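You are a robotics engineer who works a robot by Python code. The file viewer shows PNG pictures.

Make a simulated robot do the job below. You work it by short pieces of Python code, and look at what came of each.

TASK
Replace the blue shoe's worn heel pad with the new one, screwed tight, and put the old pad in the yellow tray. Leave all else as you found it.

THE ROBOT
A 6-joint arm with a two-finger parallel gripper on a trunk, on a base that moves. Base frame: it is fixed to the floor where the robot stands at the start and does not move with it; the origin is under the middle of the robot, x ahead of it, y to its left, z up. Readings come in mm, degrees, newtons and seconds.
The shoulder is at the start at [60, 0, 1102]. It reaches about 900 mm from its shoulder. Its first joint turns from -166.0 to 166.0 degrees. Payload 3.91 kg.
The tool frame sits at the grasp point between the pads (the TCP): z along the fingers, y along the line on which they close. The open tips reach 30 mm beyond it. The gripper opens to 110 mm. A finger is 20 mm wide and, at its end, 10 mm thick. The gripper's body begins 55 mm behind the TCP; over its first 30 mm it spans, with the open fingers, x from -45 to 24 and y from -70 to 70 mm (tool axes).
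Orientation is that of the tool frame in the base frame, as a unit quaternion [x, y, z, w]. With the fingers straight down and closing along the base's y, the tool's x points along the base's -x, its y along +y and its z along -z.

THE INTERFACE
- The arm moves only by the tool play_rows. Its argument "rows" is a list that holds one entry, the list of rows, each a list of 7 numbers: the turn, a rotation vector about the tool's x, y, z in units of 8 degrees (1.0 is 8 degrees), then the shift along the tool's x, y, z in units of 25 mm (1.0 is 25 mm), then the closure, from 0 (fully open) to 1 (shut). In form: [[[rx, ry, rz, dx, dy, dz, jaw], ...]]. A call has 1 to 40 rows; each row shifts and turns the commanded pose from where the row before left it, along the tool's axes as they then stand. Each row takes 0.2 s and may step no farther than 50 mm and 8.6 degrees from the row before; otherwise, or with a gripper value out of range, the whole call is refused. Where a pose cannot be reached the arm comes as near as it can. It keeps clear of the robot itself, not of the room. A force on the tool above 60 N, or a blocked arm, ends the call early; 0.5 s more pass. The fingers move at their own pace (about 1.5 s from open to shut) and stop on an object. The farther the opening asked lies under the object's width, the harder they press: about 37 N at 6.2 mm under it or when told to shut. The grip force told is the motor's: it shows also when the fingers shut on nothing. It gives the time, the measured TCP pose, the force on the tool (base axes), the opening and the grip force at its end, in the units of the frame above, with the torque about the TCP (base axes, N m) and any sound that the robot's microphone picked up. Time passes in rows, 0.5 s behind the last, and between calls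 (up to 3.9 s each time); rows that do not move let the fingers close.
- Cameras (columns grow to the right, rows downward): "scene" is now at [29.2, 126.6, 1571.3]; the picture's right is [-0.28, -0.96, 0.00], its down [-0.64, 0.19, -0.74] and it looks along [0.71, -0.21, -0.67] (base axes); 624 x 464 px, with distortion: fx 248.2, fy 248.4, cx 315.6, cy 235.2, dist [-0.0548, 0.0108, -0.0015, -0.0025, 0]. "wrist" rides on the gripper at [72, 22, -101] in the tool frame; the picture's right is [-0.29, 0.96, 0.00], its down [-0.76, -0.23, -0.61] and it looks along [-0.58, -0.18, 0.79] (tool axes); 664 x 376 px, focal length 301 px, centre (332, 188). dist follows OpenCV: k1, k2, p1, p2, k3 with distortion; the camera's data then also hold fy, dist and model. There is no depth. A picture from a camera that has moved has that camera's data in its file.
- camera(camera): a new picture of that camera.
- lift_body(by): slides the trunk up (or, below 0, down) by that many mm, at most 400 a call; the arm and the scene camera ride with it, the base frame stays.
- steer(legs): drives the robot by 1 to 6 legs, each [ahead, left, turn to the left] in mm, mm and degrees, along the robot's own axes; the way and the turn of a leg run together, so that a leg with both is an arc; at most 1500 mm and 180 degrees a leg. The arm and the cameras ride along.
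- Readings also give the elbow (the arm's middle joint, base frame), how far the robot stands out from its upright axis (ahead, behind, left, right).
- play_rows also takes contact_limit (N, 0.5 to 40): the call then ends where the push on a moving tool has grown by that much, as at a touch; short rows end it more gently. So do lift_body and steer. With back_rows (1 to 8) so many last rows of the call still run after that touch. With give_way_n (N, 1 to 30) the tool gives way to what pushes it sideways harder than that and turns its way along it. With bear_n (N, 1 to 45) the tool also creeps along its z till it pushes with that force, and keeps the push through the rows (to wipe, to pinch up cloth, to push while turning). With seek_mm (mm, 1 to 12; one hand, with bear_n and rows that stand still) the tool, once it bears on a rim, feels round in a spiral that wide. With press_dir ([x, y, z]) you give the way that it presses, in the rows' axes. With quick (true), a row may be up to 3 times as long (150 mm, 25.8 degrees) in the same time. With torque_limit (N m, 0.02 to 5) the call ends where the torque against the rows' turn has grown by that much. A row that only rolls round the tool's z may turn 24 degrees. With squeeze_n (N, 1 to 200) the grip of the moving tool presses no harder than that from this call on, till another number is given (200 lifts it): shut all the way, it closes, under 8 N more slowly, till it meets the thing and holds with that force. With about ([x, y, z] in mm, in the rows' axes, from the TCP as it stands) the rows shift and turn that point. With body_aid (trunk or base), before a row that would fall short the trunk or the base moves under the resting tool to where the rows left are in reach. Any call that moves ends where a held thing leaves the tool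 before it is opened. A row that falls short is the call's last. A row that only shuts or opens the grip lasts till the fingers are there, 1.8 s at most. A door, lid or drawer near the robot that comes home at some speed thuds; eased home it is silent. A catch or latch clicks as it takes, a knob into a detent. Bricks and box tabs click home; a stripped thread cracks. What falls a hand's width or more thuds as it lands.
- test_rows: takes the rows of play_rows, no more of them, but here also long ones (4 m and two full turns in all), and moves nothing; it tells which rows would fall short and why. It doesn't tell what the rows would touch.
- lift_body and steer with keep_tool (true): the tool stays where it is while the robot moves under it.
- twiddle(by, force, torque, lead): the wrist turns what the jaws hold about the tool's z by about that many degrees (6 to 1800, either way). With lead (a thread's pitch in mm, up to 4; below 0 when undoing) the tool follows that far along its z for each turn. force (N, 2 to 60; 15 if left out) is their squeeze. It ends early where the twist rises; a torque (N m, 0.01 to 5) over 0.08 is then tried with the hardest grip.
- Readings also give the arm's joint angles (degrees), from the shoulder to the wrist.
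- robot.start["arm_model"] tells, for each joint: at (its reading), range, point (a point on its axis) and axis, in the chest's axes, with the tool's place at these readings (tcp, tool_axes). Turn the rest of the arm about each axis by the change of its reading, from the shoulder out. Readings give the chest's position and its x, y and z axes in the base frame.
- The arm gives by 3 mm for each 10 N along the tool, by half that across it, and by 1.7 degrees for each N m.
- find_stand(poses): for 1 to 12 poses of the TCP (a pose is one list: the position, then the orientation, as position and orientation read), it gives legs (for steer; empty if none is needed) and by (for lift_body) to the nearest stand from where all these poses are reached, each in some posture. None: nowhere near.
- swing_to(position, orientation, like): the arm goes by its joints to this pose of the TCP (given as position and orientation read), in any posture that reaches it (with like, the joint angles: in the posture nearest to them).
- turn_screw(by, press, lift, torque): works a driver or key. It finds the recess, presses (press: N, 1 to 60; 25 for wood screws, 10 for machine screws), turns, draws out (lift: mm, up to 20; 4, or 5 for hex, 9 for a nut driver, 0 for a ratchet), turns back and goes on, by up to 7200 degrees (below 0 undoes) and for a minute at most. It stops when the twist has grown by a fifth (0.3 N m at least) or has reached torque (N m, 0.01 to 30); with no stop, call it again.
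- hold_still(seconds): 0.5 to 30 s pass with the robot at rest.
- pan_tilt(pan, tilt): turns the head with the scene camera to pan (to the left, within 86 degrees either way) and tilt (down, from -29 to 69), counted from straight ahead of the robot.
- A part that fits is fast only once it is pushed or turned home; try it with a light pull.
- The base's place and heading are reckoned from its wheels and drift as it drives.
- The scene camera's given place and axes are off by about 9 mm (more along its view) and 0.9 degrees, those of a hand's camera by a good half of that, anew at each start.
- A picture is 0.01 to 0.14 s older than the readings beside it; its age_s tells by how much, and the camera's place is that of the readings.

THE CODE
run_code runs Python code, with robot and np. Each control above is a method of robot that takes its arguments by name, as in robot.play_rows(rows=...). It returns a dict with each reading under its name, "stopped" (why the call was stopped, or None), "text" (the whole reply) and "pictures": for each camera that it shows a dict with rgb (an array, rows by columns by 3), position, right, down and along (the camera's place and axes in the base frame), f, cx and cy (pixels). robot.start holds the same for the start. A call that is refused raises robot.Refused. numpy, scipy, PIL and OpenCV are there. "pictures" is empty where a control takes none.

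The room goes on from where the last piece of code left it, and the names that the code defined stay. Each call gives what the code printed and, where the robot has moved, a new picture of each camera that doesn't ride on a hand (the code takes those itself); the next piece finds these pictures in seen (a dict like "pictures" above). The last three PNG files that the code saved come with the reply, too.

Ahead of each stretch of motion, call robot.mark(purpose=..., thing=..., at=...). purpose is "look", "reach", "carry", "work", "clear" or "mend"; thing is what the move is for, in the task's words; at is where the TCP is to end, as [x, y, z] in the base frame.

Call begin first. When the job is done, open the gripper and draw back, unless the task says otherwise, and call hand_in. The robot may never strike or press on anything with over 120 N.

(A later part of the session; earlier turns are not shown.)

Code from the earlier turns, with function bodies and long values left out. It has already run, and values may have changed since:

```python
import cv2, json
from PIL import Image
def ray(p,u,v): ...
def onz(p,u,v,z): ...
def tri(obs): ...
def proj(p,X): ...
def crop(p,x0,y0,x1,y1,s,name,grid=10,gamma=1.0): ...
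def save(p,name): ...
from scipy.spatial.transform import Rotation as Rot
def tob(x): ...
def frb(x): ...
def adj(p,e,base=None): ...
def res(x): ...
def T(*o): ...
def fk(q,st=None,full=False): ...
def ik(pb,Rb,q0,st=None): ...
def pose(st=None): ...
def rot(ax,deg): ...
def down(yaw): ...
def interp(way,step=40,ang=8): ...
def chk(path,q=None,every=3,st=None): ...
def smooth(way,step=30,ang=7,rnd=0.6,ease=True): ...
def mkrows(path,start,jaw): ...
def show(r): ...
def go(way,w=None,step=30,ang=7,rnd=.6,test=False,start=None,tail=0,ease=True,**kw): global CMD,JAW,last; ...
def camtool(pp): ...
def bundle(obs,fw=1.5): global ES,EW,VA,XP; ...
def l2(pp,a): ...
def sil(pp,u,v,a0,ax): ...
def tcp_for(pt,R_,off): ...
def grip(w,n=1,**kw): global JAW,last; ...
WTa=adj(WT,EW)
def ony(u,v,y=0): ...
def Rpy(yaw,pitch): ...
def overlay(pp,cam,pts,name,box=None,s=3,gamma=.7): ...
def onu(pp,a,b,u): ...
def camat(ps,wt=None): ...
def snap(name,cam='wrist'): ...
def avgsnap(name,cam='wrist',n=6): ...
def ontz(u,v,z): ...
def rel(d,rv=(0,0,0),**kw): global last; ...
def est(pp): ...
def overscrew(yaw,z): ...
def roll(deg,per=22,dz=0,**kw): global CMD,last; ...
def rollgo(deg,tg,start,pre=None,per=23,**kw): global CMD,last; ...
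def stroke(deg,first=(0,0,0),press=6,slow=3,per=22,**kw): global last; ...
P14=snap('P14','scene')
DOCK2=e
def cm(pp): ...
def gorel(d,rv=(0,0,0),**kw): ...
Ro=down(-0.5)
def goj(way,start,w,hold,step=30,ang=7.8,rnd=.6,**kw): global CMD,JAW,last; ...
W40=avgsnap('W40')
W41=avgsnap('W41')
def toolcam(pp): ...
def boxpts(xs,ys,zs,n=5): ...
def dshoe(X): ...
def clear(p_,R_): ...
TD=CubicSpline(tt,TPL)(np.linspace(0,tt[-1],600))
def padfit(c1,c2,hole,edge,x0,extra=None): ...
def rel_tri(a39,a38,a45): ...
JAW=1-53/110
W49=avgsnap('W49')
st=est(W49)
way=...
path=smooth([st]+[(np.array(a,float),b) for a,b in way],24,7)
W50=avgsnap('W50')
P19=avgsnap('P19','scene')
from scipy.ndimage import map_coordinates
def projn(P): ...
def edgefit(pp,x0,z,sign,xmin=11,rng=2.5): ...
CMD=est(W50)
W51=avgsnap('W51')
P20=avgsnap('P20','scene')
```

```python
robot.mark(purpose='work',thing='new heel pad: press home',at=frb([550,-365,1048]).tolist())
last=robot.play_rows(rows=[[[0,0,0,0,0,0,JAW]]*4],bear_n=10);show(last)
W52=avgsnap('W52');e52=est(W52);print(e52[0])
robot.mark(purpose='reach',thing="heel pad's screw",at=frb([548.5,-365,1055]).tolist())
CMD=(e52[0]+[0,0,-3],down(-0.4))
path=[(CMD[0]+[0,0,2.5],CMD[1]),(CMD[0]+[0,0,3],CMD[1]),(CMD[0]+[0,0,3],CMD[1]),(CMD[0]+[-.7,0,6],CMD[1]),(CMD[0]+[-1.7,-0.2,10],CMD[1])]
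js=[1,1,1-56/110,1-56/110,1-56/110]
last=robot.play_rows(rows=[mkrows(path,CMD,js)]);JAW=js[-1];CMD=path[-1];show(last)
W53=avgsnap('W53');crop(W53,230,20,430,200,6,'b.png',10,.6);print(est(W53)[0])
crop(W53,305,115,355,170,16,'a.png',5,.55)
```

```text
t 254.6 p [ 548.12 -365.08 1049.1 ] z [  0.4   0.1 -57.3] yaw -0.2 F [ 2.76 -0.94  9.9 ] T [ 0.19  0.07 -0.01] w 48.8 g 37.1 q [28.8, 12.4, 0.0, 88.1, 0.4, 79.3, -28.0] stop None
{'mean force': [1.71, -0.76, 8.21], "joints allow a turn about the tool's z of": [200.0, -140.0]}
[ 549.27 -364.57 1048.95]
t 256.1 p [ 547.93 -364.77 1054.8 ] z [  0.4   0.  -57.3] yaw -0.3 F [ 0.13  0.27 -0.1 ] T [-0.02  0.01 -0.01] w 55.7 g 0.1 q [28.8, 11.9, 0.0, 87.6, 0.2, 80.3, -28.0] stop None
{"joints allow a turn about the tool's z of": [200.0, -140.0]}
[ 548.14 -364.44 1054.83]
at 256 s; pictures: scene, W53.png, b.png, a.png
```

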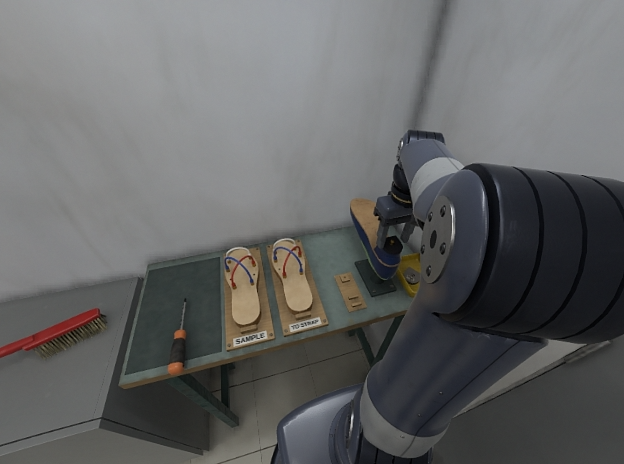

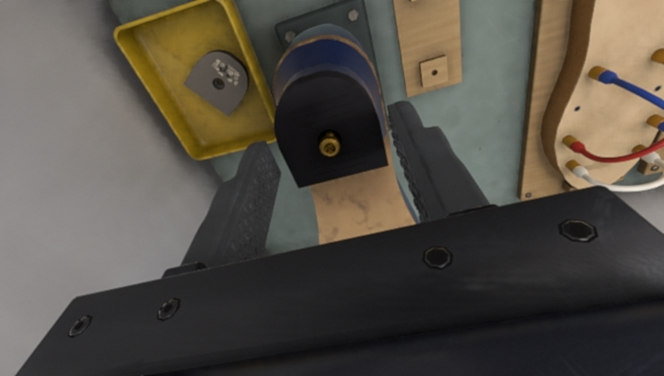

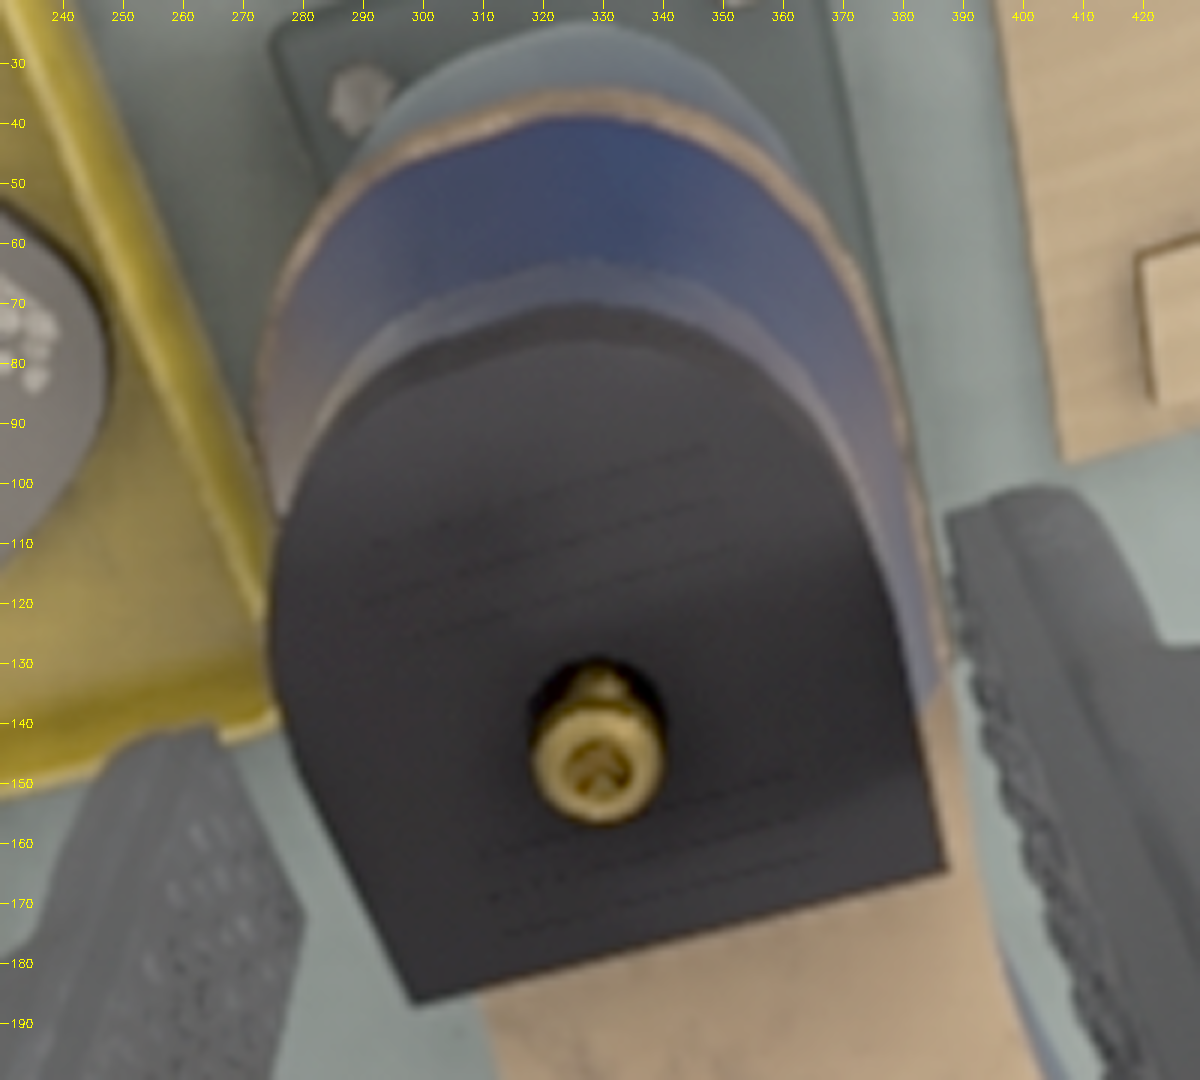

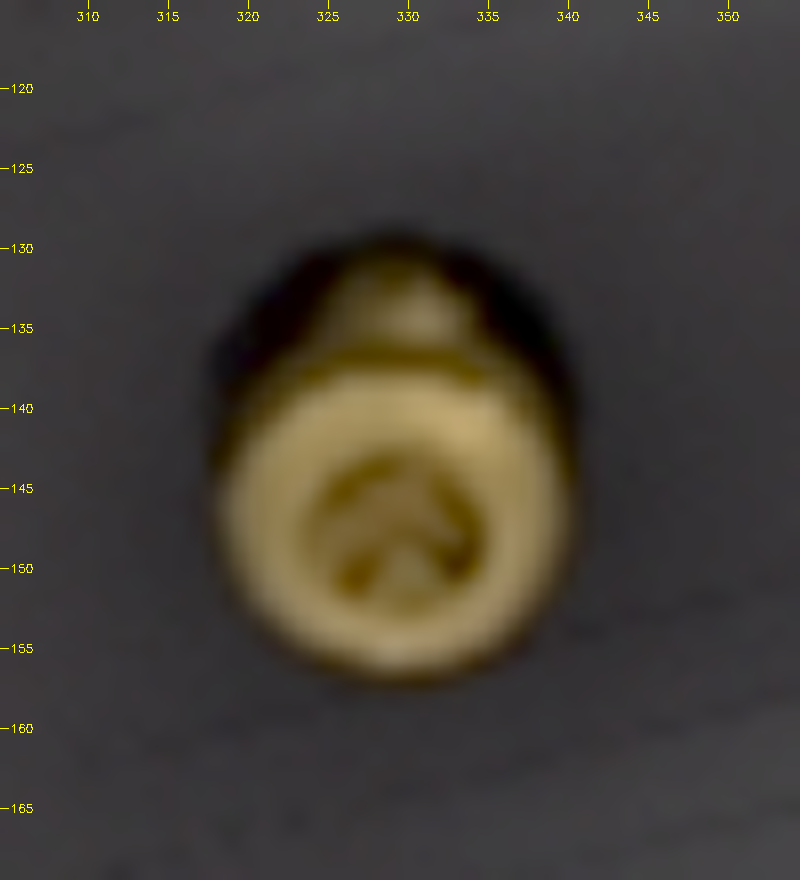

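```python
CMD=(est(W53)[0],CMD[1])
gorel([0,-0.4,-1.8],w=18,tail=2)
robot.mark(purpose='work',thing="heel pad's screw: start by hand",at=frb([548.2,-365,1055]).tolist())
last=robot.twiddle(by=400,force=15,lead=1.5);print(last['text']);show(last)
W54=avgsnap('W54');crop(W54,305,115,355,170,16,'a.png',5,.55);print(est(W54)[0])
```

```text
t 256.9 p [ 549.58 -363.33 1056.6 ] z [  0.4   0.  -57.3] yaw -0.3 F [-0.41  0.3  -0.1 ] T [0.01 0.   0.  ] w 17.7 g 0.0 q [28.7, 11.9, 0.0, 87.3, 0.2, 80.6, -28.0] stop None
{'mean force': [-0.01, 0.08, 0.07], "joints allow a turn about the tool's z of": [200.0, -140.0]}
  err [ 1.45  1.51 -0.03] [ 0.04 -0.36  0.09]
time: 273.6
position: [651.0, -100.6, 1054.7]
orientation: [0.142, 0.99, 0.0, 0.003]
ft_force: [0.3, -0.5, 0.1]
mean force: [-0.16, -0.08, 0.33]
wrist_torque: [0.01, 0.01, 0.01]
gripper_width: 15.0
gripper_force: 0.0
joint angles: [28.6, 11.9, 0.0, 87.5, 0.0, 80.3, 12.9]
elbow: [322.3, -81.4, 1345.5]
trunk travel left (down, up): [-422.0, 168.0]
robot x, y, heading: [225.9, -102.2, 25.2]
stands out: [443.0, 296.0, 296.0, 296.0]
chest position: [224.0, -104.2, 982.0]
chest axes: [[0.9039, 0.4278, -0.0003], [-0.4278, 0.9039, -0.0001], [0.0002, 0.0003, 1.0]]
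head pan, tilt: [-16.5, 42.0]
fingers rolled: 400.0
strokes: 4
t 273.6 p [ 548.77 -364.39 1054.7 ] z [  0.3  -0.2 -57.3] yaw -41.1 F [ 0.06 -0.58  0.1 ] T [0.01 0.   0.01] w 15.0 g 0.0 q [28.6, 11.9, 0.0, 87.5, 0.0, 80.3, 12.9] stop None
{'mean force': [-0.16, -0.08, 0.33], 'fingers rolled': 400.0, 'strokes': 4}
[ 548.99 -364.31 1055.12]
at 274 s; pictures: scene, W54.png, a.png
```

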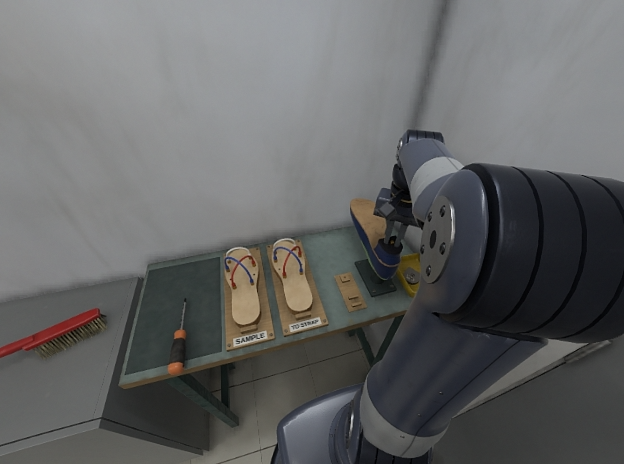

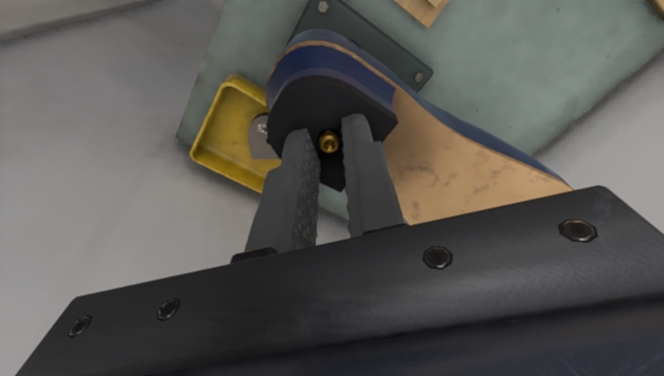

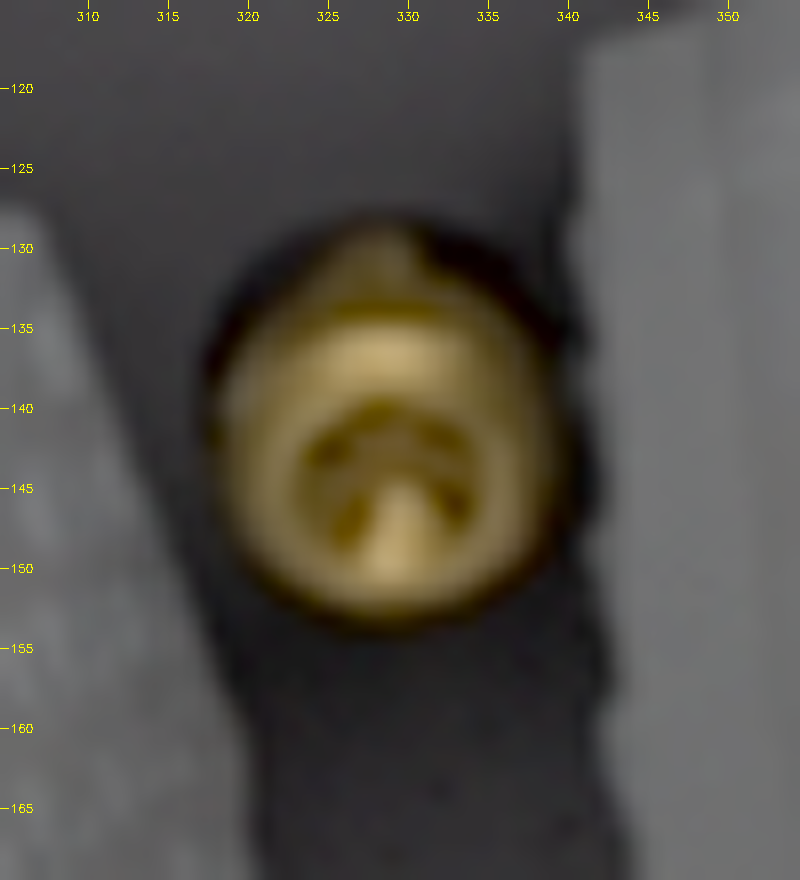

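```python
P21=avgsnap('P21','scene')
crop(np.concatenate([P14['rgb'][290:385,160:200],P21['rgb'][290:385,160:200]],1),0,0,80,95,8,'b.png',10,.8)
robot.mark(purpose='reach',thing='screwdriver, from behind',at=frb(DOCK2[0]).tolist())
st=est(W54)
way=[(st[0]+[0,0,32],st[1]),([540,-280,1098],down(-38)),([505,-60,1085],Rpy(-20,12)),([478,150,1000],Rpy(-5,50)),([477,174.8,915],Rpy(-1,82)),(DOCK2[0]+[0,0,14],DOCK2[1])]
goj(way,st,48,1,step=36,squeeze_n=200)
W55=snap('W55');e=est(W55);print(e[0],Rot.from_matrix(e[1]@DOCK2[1].T).as_rotvec(degrees=True))
P22=snap('P22','scene');crop(P22,130,280,240,400,7,'a.png',10,0.8)
```

```text
22 every row is in reach
t 279.0 p [475.77 173.54 885.3 ] z [57.2 -0.5 -3.1] yaw -0.5 F [-1.06 -0.39 -0.3 ] T [ 0.01 -0.03  0.  ] w 47.9 g 0.0 q [-81.2, 53.7, 0.0, 105.4, -96.2, 84.3, 159.3] stop None
{"joints allow a turn about the tool's z of": [10.0, -330.0]}
[475.93 174.19 885.26] [ 0.11 -0.02  0.37]
at 279 s; pictures: scene, W55.png, P22.png, a.png
```

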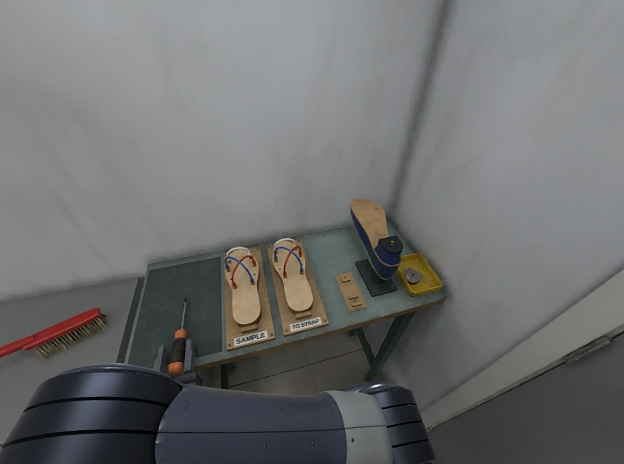

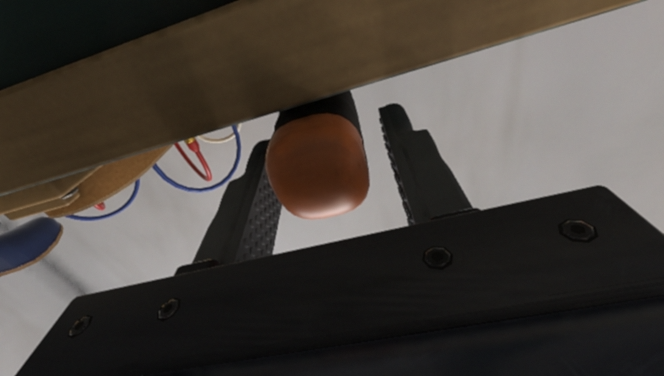

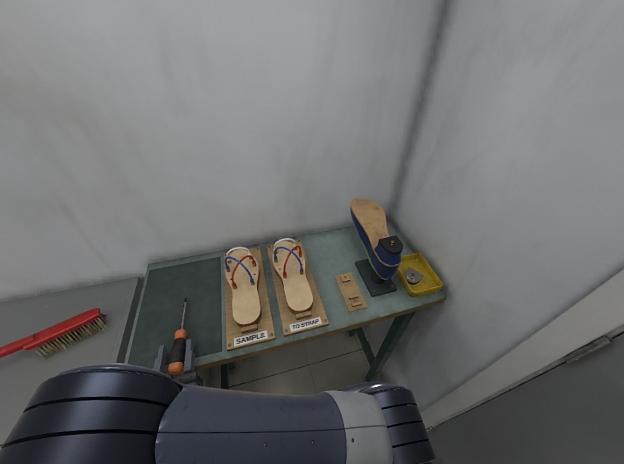

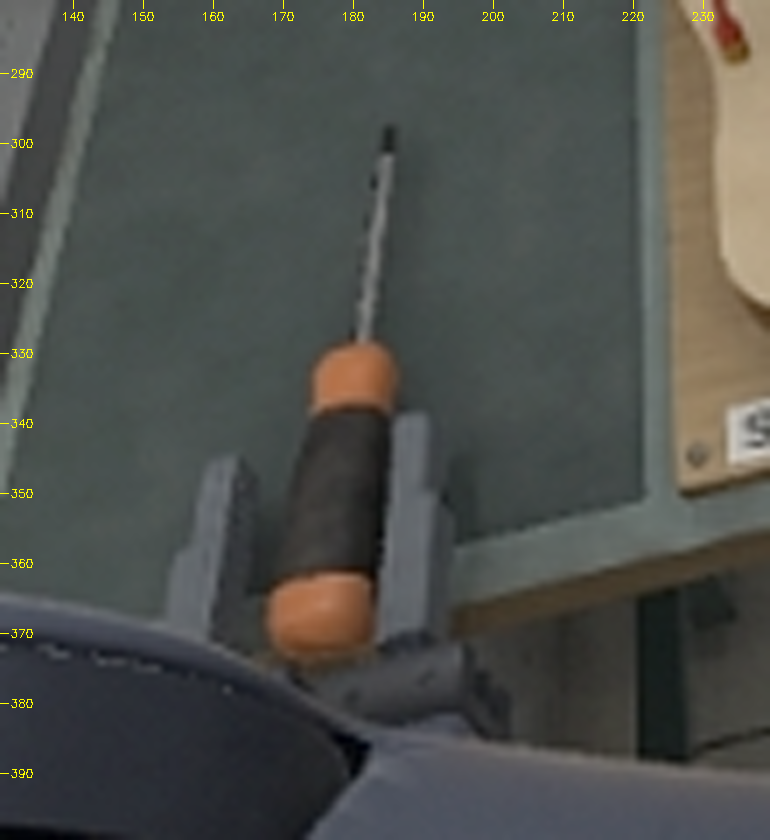

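```python
go([(DOCK2[0]+[1,0.3,-0.2],DOCK2[1])],start=e,step=6,w=42,contact_limit=8)
assert not last['stopped']
grip(0)
W56=snap('W56');e=est(W56);DOCK3=e;print(e[0])
assert 28<last['gripper_width']<31
robot.mark(purpose='carry',thing="screwdriver to the heel pad's screw",at=frb([548.5,-365,1212]).tolist())
way=[([478,176,900],Rpy(-1,86)),([480,165,1000],Rpy(0,60)),([500,60,1130],Rpy(0,25)),([530,-200,1226],Rpy(0,5)),([548.3,-365,1222],Rpy(0,0))]
go(way,start=e,step=34)
W57=avgsnap('W57');crop(W57,310,35,350,95,16,'a.png',5,0.8);print(est(W57)[0])
P23=avgsnap('P23','scene');crop(P23,375,210,420,255,16,'b.png',5,0.7)
```

```text
t 280.2 p [481.31 173.85 867.5 ] z [57.2 -1.  -3.1] yaw -1.0 F [ 0.31 -0.04 -0.7 ] T [-0.01 -0.02 -0.01] w 42.0 g 0.0 q [-80.6, 56.8, 0.0, 104.0, -96.4, 84.5, 161.0] stop None
{"joints allow a turn about the tool's z of": [10.0, -330.0]}
  err [ 1.26 -1.07 -1.11] [ 0.03 -0.09 -0.09]
t 281.0 p [480.78 173.65 867.3 ] z [57.2 -1.1 -3.2] yaw -1.0 F [ 0.59 -0.38 -0.2 ] T [ 0.    0.   -0.01] w 29.4 g 37.1 q [-80.7, 56.7, 0.0, 104.1, -96.3, 84.4, 160.9] stop None
{'mean force': [0.13, -0.03, 0.07], "joints allow a turn about the tool's z of": [10.0, -330.0]}
[479.9  174.21 868.02]
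t 287.0 p [ 549.7  -364.27 1220.6 ] z [  0.2   0.2 -57.3] yaw -0.1 F [-0.42  0.52  0.  ] T [ 0.    0.   -0.02] w 29.5 g 37.3 q [28.7, 12.1, 0.0, 58.6, 0.3, 109.1, -28.1] stop None
{"joints allow a turn about the tool's z of": [200.0, -140.0]}
  err [ 1.4   0.73 -1.4 ] [ 0.2  -0.16 -0.09]
[ 550.66 -364.69 1221.83]
at 287 s; pictures: scene, a.png, P23.png, b.png
```

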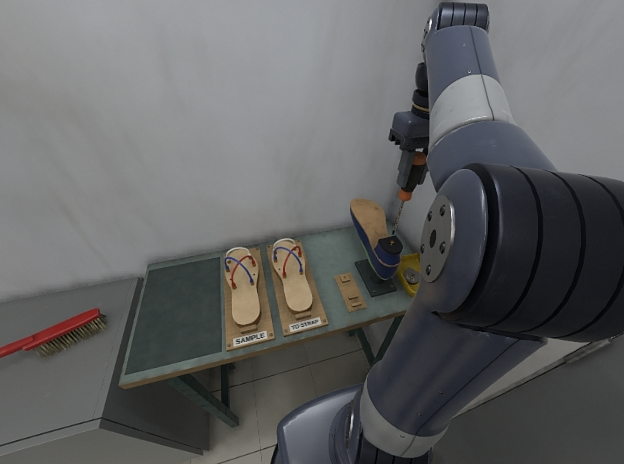

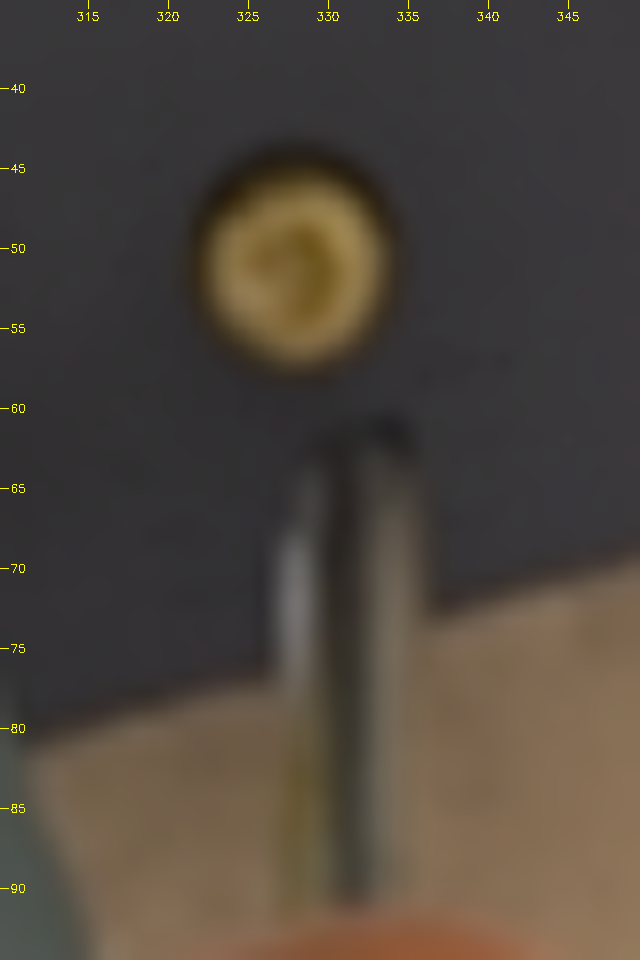

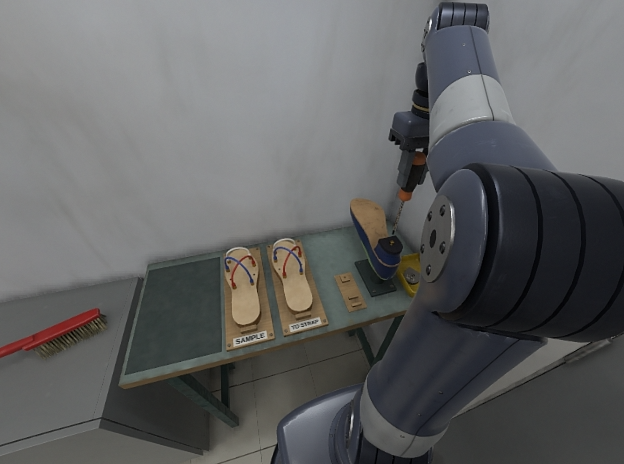

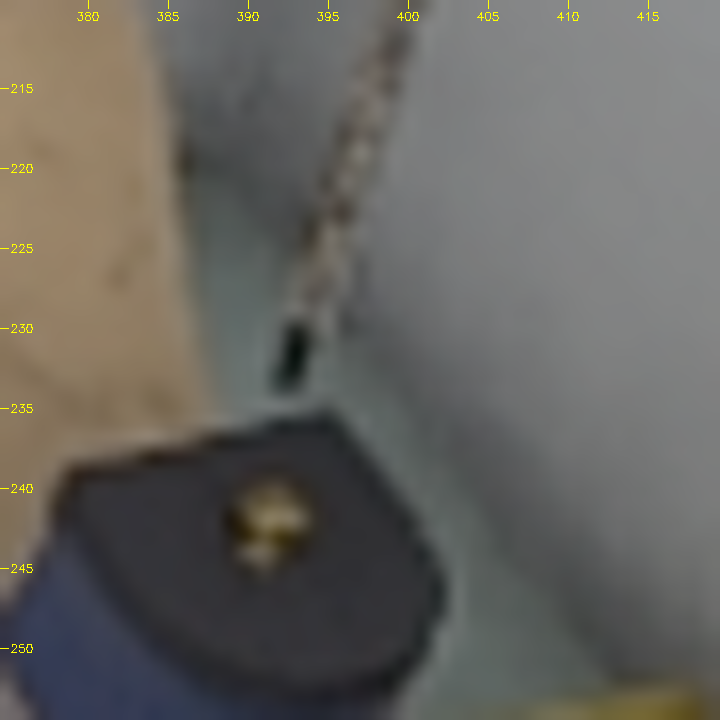

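```python
tipT=ontz(331.7,62.5,173.5);sc=ontz(328,51.4,193.6);print(tipT,sc)
CMD=est(W57)
gorel([*(sc-tipT)[:2],14],step=5,contact_limit=4)
W58=avgsnap('W58');crop(W58,310,35,350,95,16,'a.png',5,0.8);print(est(W58)[0])
P24=avgsnap('P24','scene');crop(P24,375,210,420,255,16,'b.png',5,0.7)
```

```text
[ -3.08   0.52 173.5 ] [  1.8   -1.34 193.6 ]
t 288.1 p [ 546.91 -368.16 1207.8 ] z [ -0.2   0.3 -57.3] yaw 0.0 F [ 0.71  0.11 -0.9 ] T [-0.02 -0.   -0.02] w 29.5 g 36.7 q [29.4, 11.5, 0.0, 61.8, 0.2, 107.0, -28.8] stop None
{"joints allow a turn about the tool's z of": [200.0, -140.0]}
  err [ 1.09 -1.65 -0.  ] [0.08 0.39 0.06]
[ 546.5  -368.46 1207.66]
at 288 s; pictures: scene, a.png, P24.png, b.png
```

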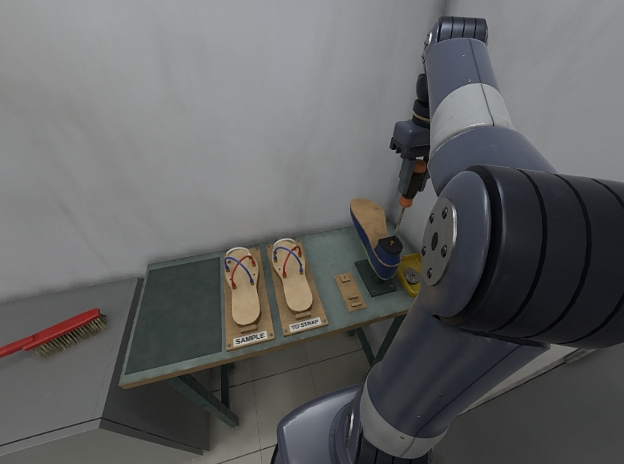

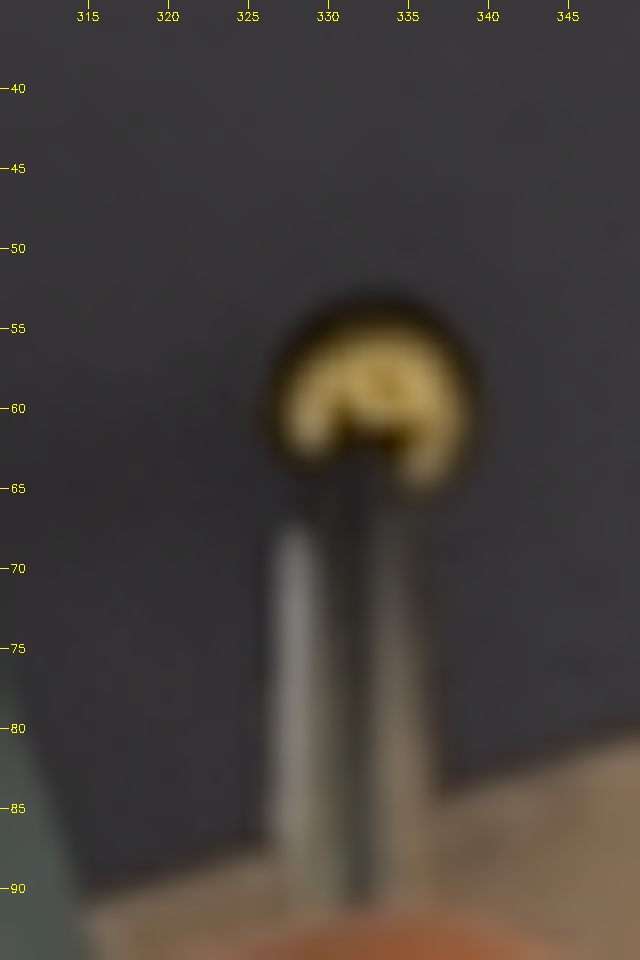

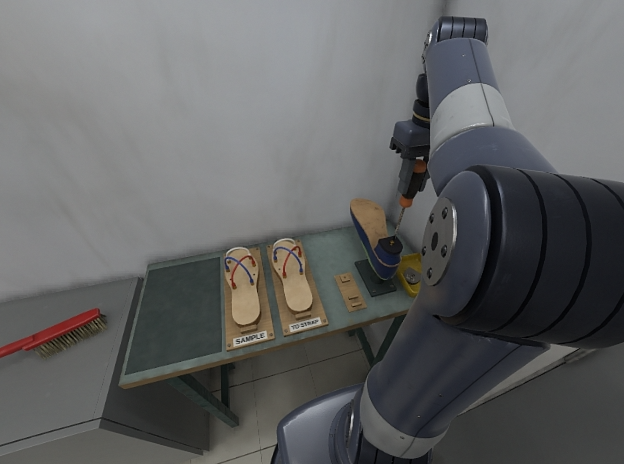

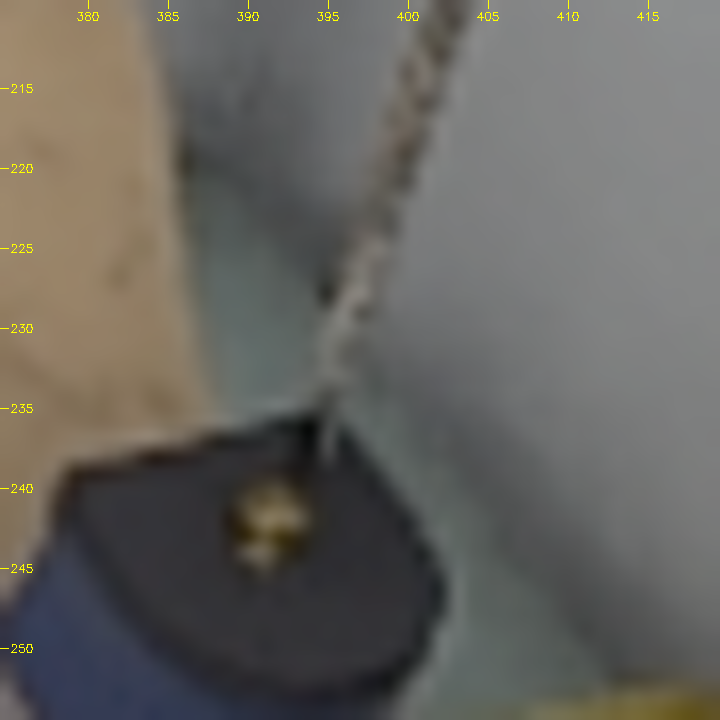

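```python
robot.mark(purpose='work',thing="heel pad's screw: tighten",at=frb([546,-367,1196]).tolist())
gorel([0.7,1.4,1])
last=robot.turn_screw(by=2200,press=15,lift=4);print(last['text']);show(last)
W59=avgsnap('W59');crop(W59,310,35,350,95,16,'a.png',5,0.8);print(est(W59)[0])
P25=avgsnap('P25','scene');crop(P25,375,210,420,255,16,'b.png',5,0.7)
```

```text
t 288.6 p [ 544.75 -366.16 1205.6 ] z [ -0.2   0.3 -57.3] yaw 0.0 F [-0.23  0.22 -1.8 ] T [ 0.   -0.04 -0.03] w 29.5 g 36.8 q [29.2, 11.1, 0.0, 62.5, 0.2, 106.7, -28.7] stop None
{"joints allow a turn about the tool's z of": [200.0, -140.0]}
  err [-0.38 -1.07 -1.2 ] [0.08 0.39 0.06]
time: 360.0
position: [655.6, -98.4, 1199.7]
orientation: [0.045, 0.999, -0.003, -0.004]
ft_force: [-0.1, -0.4, 1.3]
wrist_torque: [0.02, -0.02, 0.03]
gripper_width: 29.5
gripper_force: 37.3
joint angles: [28.0, 12.0, 0.0, 62.7, -0.4, 105.8, 2.3]
elbow: [326.4, -81.6, 1344.1]
trunk travel left (down, up): [-422.0, 168.0]
robot x, y, heading: [226.0, -102.2, 25.2]
stands out: [447.0, 296.0, 296.0, 296.0]
chest position: [225.0, -104.8, 981.7]
chest axes: [[0.9039, 0.4278, -0.0003], [-0.4278, 0.9039, -0.0001], [0.0002, 0.0003, 1.0]]
head pan, tilt: [-16.5, 42.0]
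turned: 30.0
stopped: the bit has found no recess
t 360.0 p [ 553.86 -364.32 1199.7 ] z [ -0.6  -0.1 -57.3] yaw -30.0 F [-0.26 -0.32  1.3 ] T [ 0.01 -0.03  0.03] w 29.5 g 37.3 q [28.0, 12.0, 0.0, 62.7, -0.4, 105.8, 2.3] stop the bit has found no recess
{'turned': 30.0}
[ 553.65 -363.81 1199.18]
at 360 s; pictures: scene, a.png, P25.png, b.png
```

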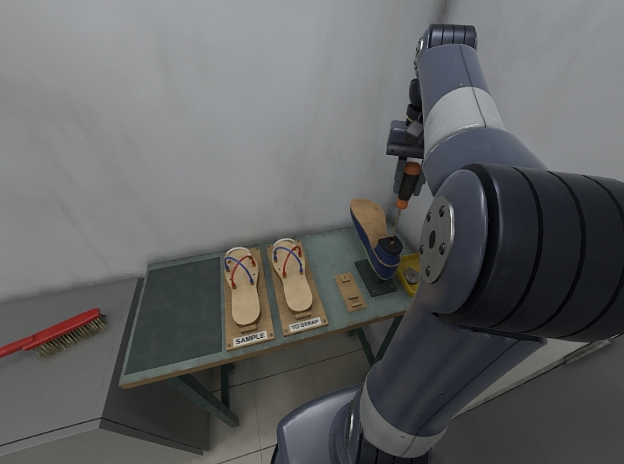

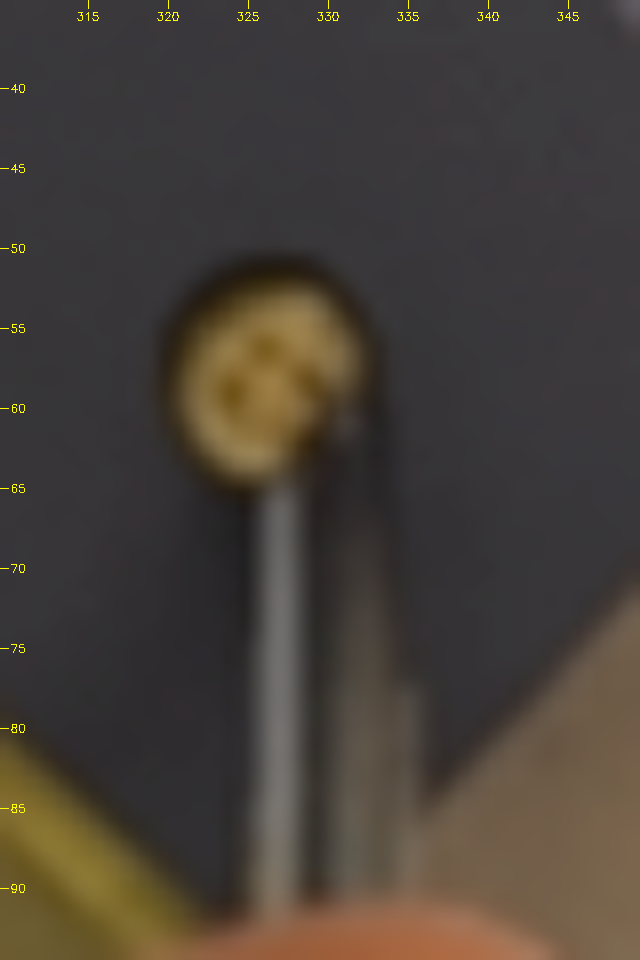

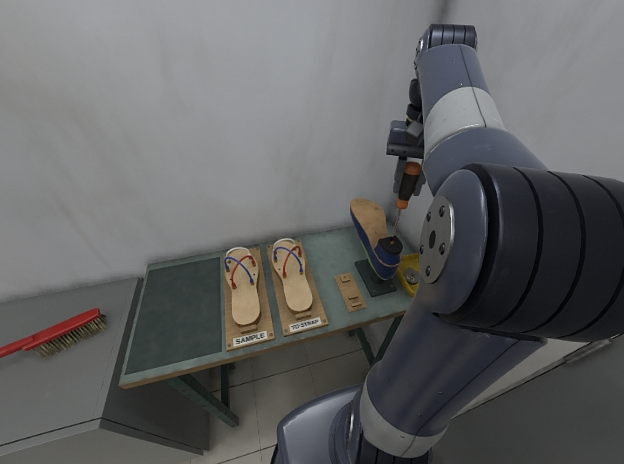

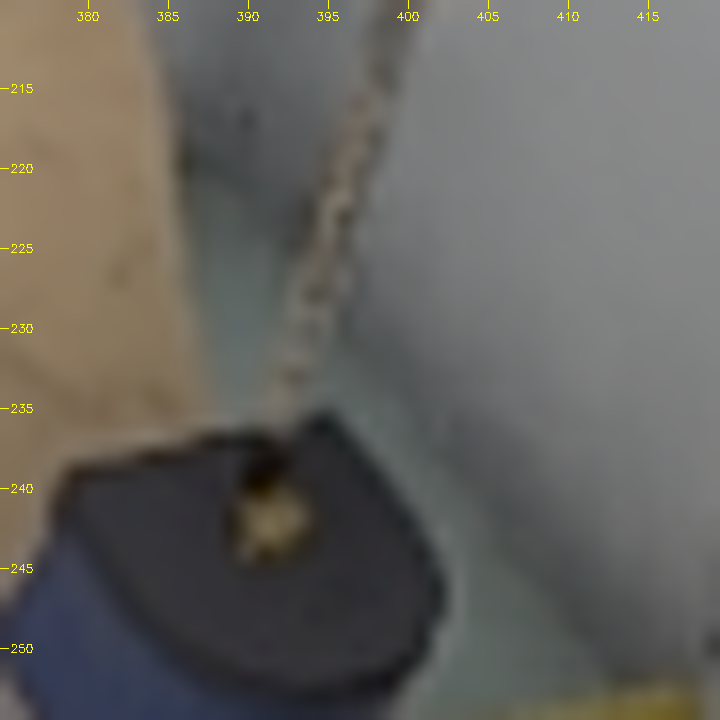

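```python
robot.mark(purpose='mend',thing="screwdriver: seat it in the screw",at=frb([548,-365,1206]).tolist())
e=est(W59)
tipC=ontz(330.5,63,174);tipT=tipC+[0.55,0.45,0];print(tipC,tipT,e[0]+e[1]@(ontz(326.2,58.5,171.5)+[.55,.45,0]))
SC=np.array([548.5,-365.0])
def tiprows(deg,per=22):
    n=int(np.ceil(abs(deg)/per));return [[0,0,deg/n/8,0,0,0,JAW]]*n
def tipmove(cur,tg):
    """a row for 'about' = the tip"""
    a=cur[0]+cur[1]@tipT;b=tg[0]+tg[1]@tipT
    return mkrows([(b,tg[1])],(a,cur[1]),JAW)
up=(e[0]+[0,0,7.5],e[1]);t1=overscrew(-30,1206.5);t2=overscrew(120,1206.5)
rows=tipmove(e,up)+tipmove(up,t1)+tiprows(-150)
try:
    last=robot.play_rows(rows=[rows],about=tipT.tolist());show(last);CMD=t2
except robot.Refused as ex: print(ex)
W60=avgsnap('W60');crop(W60,310,40,350,80,16,'a.png',5,0.8);print(est(W60)[0],t2[0])
```

```text
[ -3.3   -0.61 174.  ] [ -2.75  -0.16 174.  ] [ 548.77 -364.97 1027.72]
t 362.3 p [ 549.93 -368.78 1206.  ] z [ -0.1  -0.2 -57.3] yaw 120.0 F [-0.5   0.34 -0.8 ] T [0.02 0.   0.  ] w 29.5 g 36.7 q [28.7, 11.8, 0.0, 61.7, -0.2, 106.5, -148.4] stop None
{"joints allow a turn about the tool's z of": [320.0, -20.0]}
[ 550.95 -367.56 1206.19] [ 549.74 -367.46 1206.5 ]
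at 362 s; pictures: scene, W60.png, a.png
```

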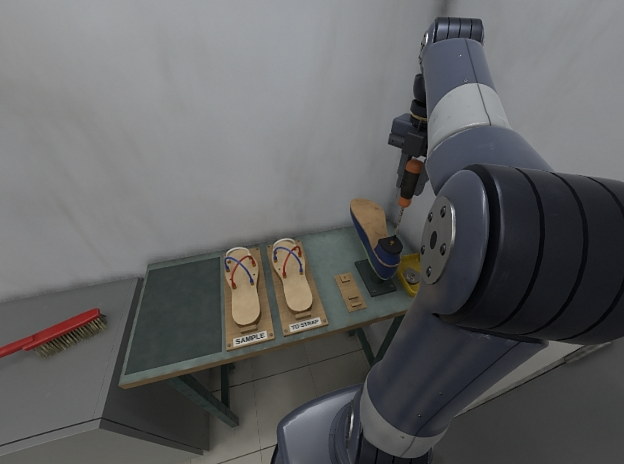

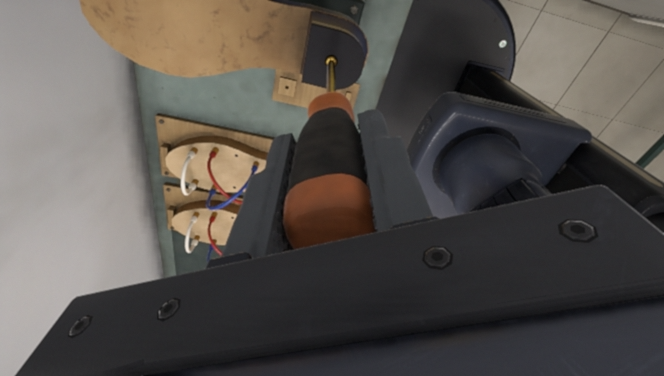

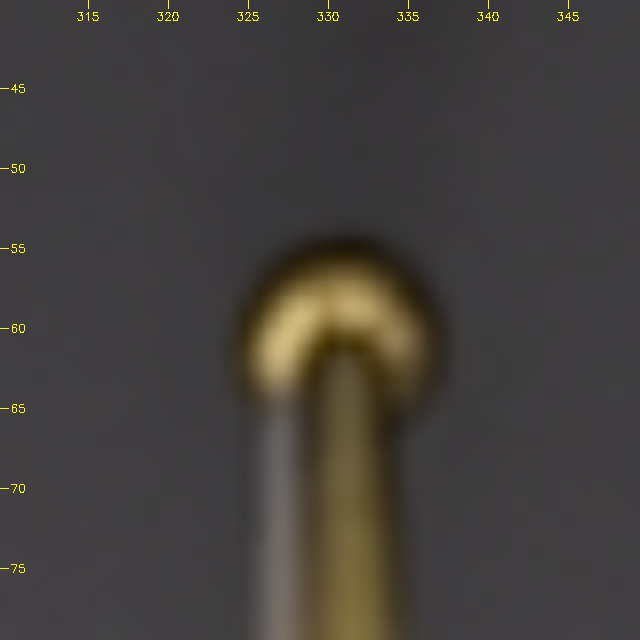

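```python
robot.mark(purpose='work',thing="heel pad's screw: tighten",at=frb([548,-365,1196]).tolist())
def drive(deg,first,press=12,per=22,slow=3,tq=0.25):
    global last
    rest=deg-10*slow
    rows=[[0,0,0,*(np.array([first[0],first[1],first[2]*.6])/25).tolist(),JAW],[0,0,0,0,0,first[2]*.4/25,JAW]]+[[0,0,10/8,0,0,0,JAW]]*slow+tiprows(rest,per)
    last=robot.play_rows(rows=[[list(map(float,x)) for x in rows]],bear_n=press,about=tipT.tolist(),torque_limit=tq);show(last)
drive(270,(-0.3,0.1,7))
W61=avgsnap('W61');crop(W61,310,40,350,80,16,'a.png',5,0.7);print(est(W61)[0])
P26=avgsnap('P26','scene');crop(P26,375,220,410,255,18,'b.png',5,0.7)
```

```text
t 366.2 p [ 548.89 -362.46 1194.9 ] z [ -0.4  -0.7 -57.3] yaw -149.8 F [-1.4  -1.12 10.9 ] T [-0.13  0.34 -0.01] w 29.5 g 36.8 q [27.9, 11.1, 0.0, 64.4, -0.7, 104.5, 122.4] stop None
{"joints allow a turn about the tool's z of": [50.0, -290.0]}
[ 549.39 -362.5  1195.22]
at 366 s; pictures: scene, a.png, P26.png, b.png
```

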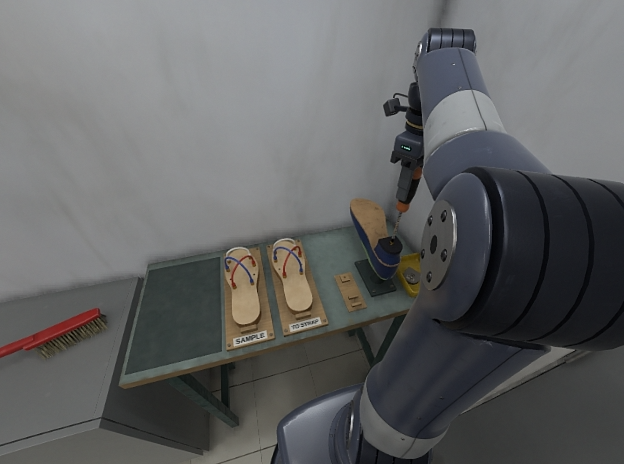

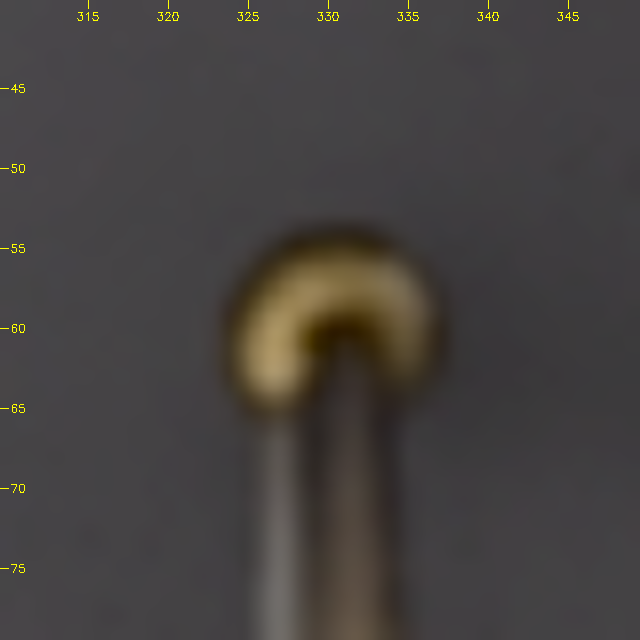

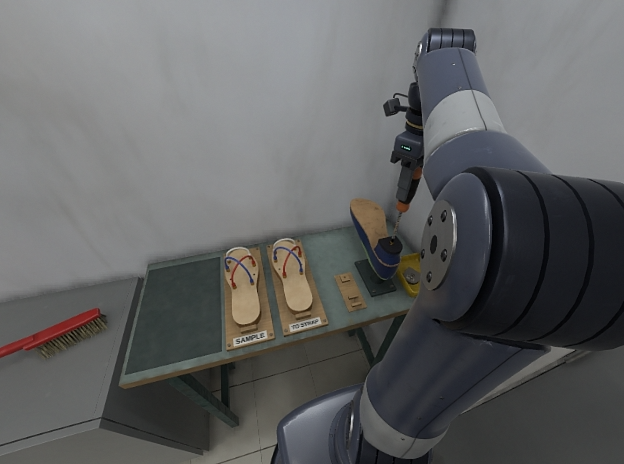

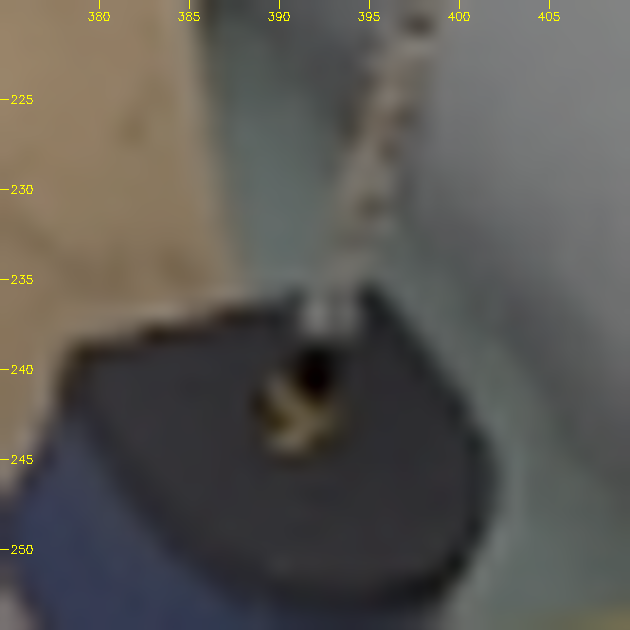

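```python
def back(deg,lift=8.5):
    global last
    rows=[[0,0,0,0,0,-lift/25,JAW],[0,0,0,0,0,0,JAW]]+tiprows(-deg,23)
    last=robot.play_rows(rows=[rows],about=tipT.tolist());show(last)
def strip(pps,name):
    Image.fromarray(np.concatenate([cv2.resize((255*(np.asarray(pp['rgb'])[48:74,317:343]/255.)**.7).astype(np.uint8),None,fx=12,fy=12,interpolation=cv2.INTER_CUBIC) for pp in pps],1)).save(name)
L=[W61]
for k in range(2):
    back(270);L.append(avgsnap('t',n=3));print(' up',est(L[-1])[0])
    drive(270,(0,0,7.5));L.append(avgsnap('t',n=3));print(' in',est(L[-1])[0])
    if last['stopped']:break
strip(L,'a.png')
P27=avgsnap('P27','scene');crop(P27,375,220,410,255,18,'b.png',5,0.7)
```

```text
t 369.5 p [ 548.67 -367.21 1199.3 ] z [  0.1  -0.1 -57.3] yaw 119.8 F [ 0.29 -0.57 -0.3 ] T [-0.04 -0.02  0.  ] w 29.5 g 37.0 q [28.9, 11.3, 0.0, 63.4, 0.0, 105.0, -148.2] stop None
{"joints allow a turn about the tool's z of": [320.0, -20.0]}
 up [ 549.6  -367.13 1199.43]
t 373.4 p [ 550.21 -363.18 1197.2 ] z [  0.3  -0.1 -57.3] yaw -150.1 F [0.26 0.32 9.7 ] T [0.09 0.03 0.04] w 29.5 g 37.0 q [28.3, 11.2, 0.0, 64.0, 0.0, 104.6, 122.4] stop None
{"joints allow a turn about the tool's z of": [50.0, -290.0]}
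 in [ 551.04 -362.87 1197.28]
t 376.6 p [ 548.12 -366.51 1201.1 ] z [  0.3  -0.2 -57.3] yaw 119.9 F [-0.55  0.48 -0.7 ] T [-0.02 -0.01  0.03] w 29.5 g 36.9 q [28.8, 11.2, 0.0, 63.2, -0.1, 105.3, -148.2] stop None
{"joints allow a turn about the tool's z of": [320.0, -20.0]}
 up [ 548.97 -366.78 1201.52]
t 380.5 p [ 550.16 -361.84 1195.6 ] z [  0.4  -0.4 -57.3] yaw -150.1 F [ 1.19 -0.77  9.8 ] T [-0.1  -0.11 -0.01] w 29.5 g 37.1 q [28.0, 11.0, 0.0, 64.3, -0.3, 104.2, 122.5] stop None
{"joints allow a turn about the tool's z of": [50.0, -290.0]}
 in [ 550.82 -362.47 1196.32]
at 380 s; pictures: scene, a.png, P27.png, b.png
```

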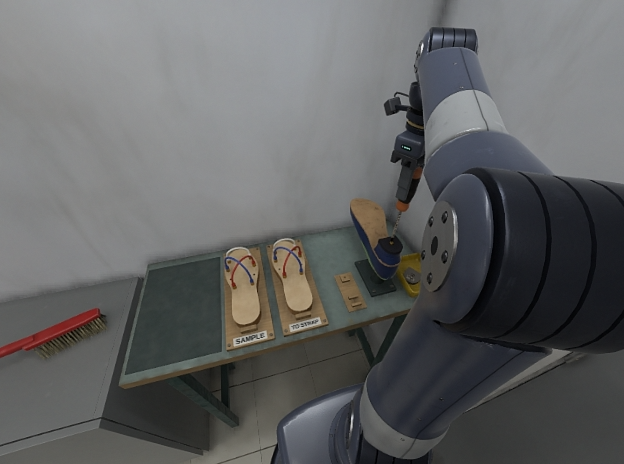

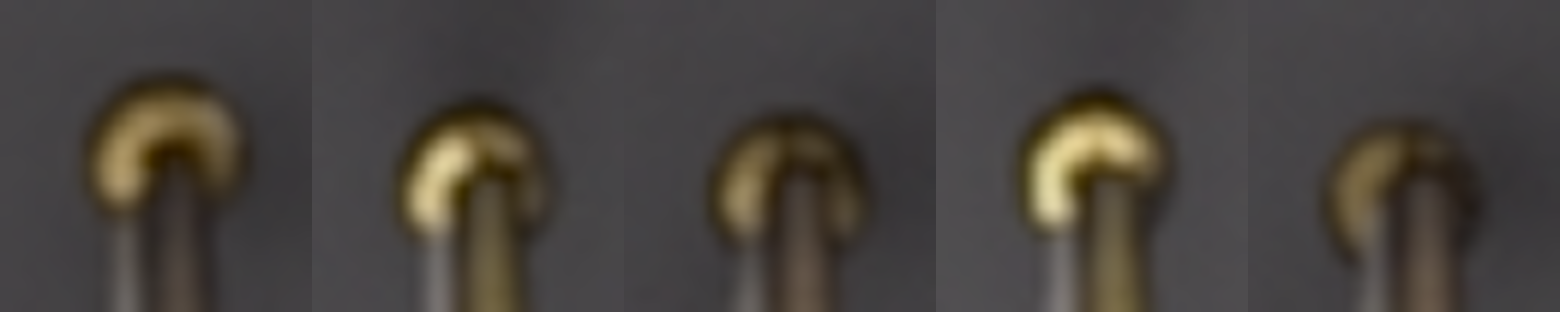

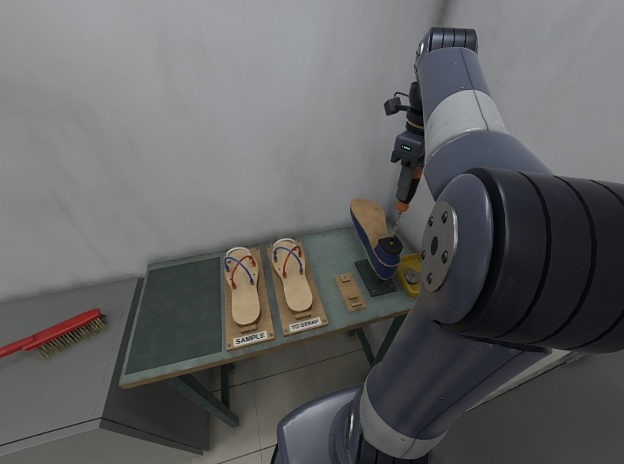

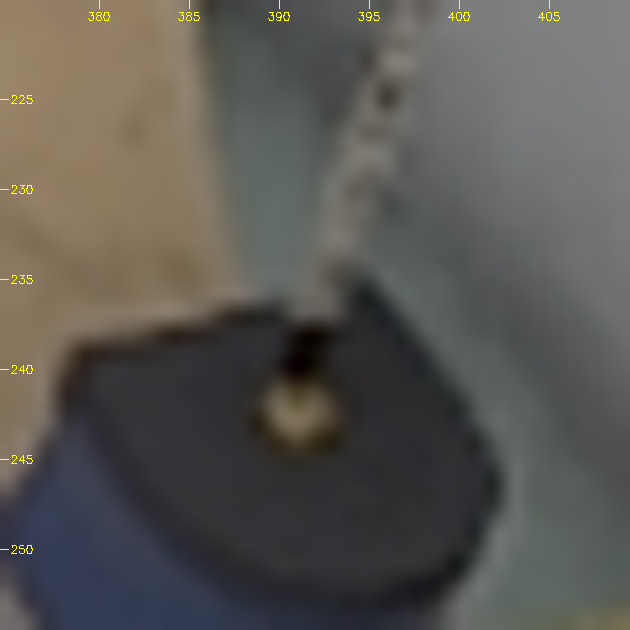

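```python
tipC=ontz(330.3,59.7,171.3);tipT=tipC+[.5,.4,0];print(tipT)
e=est(L[-1]);hd=ontz(329.8,64.3,171.3);print(hd,e[0]+e[1]@(hd+[.5,.4,0]))
dd=hd-tipC
rows=[[0,0,0,0,0,-7/25,JAW],[0,0,0,dd[0]/25,dd[1]/25,0,JAW]]+tiprows(-270,23)
last=robot.play_rows(rows=[[list(map(float,x)) for x in rows]],about=tipT.tolist());show(last)
W62=avgsnap('W62');crop(W62,310,40,350,80,16,'a.png',5,0.7);print(est(W62)[0])
```

```text
[  0.47   0.61 171.3 ]
[ -3.44  -1.27 171.3 ] [ 548.6  -364.62 1025.02]
t 383.7 p [ 545.43 -363.5  1198.3 ] z [  0.4  -0.2 -57.3] yaw 120.0 F [ 0.18 -0.08 -1.1 ] T [-0.    0.01  0.05] w 29.5 g 37.0 q [28.6, 10.6, 0.0, 64.4, 0.0, 104.6, -148.0] stop None
{"joints allow a turn about the tool's z of": [320.0, -20.0]}
[ 546.92 -363.52 1198.29]
at 384 s; pictures: scene, W62.png, a.png
```

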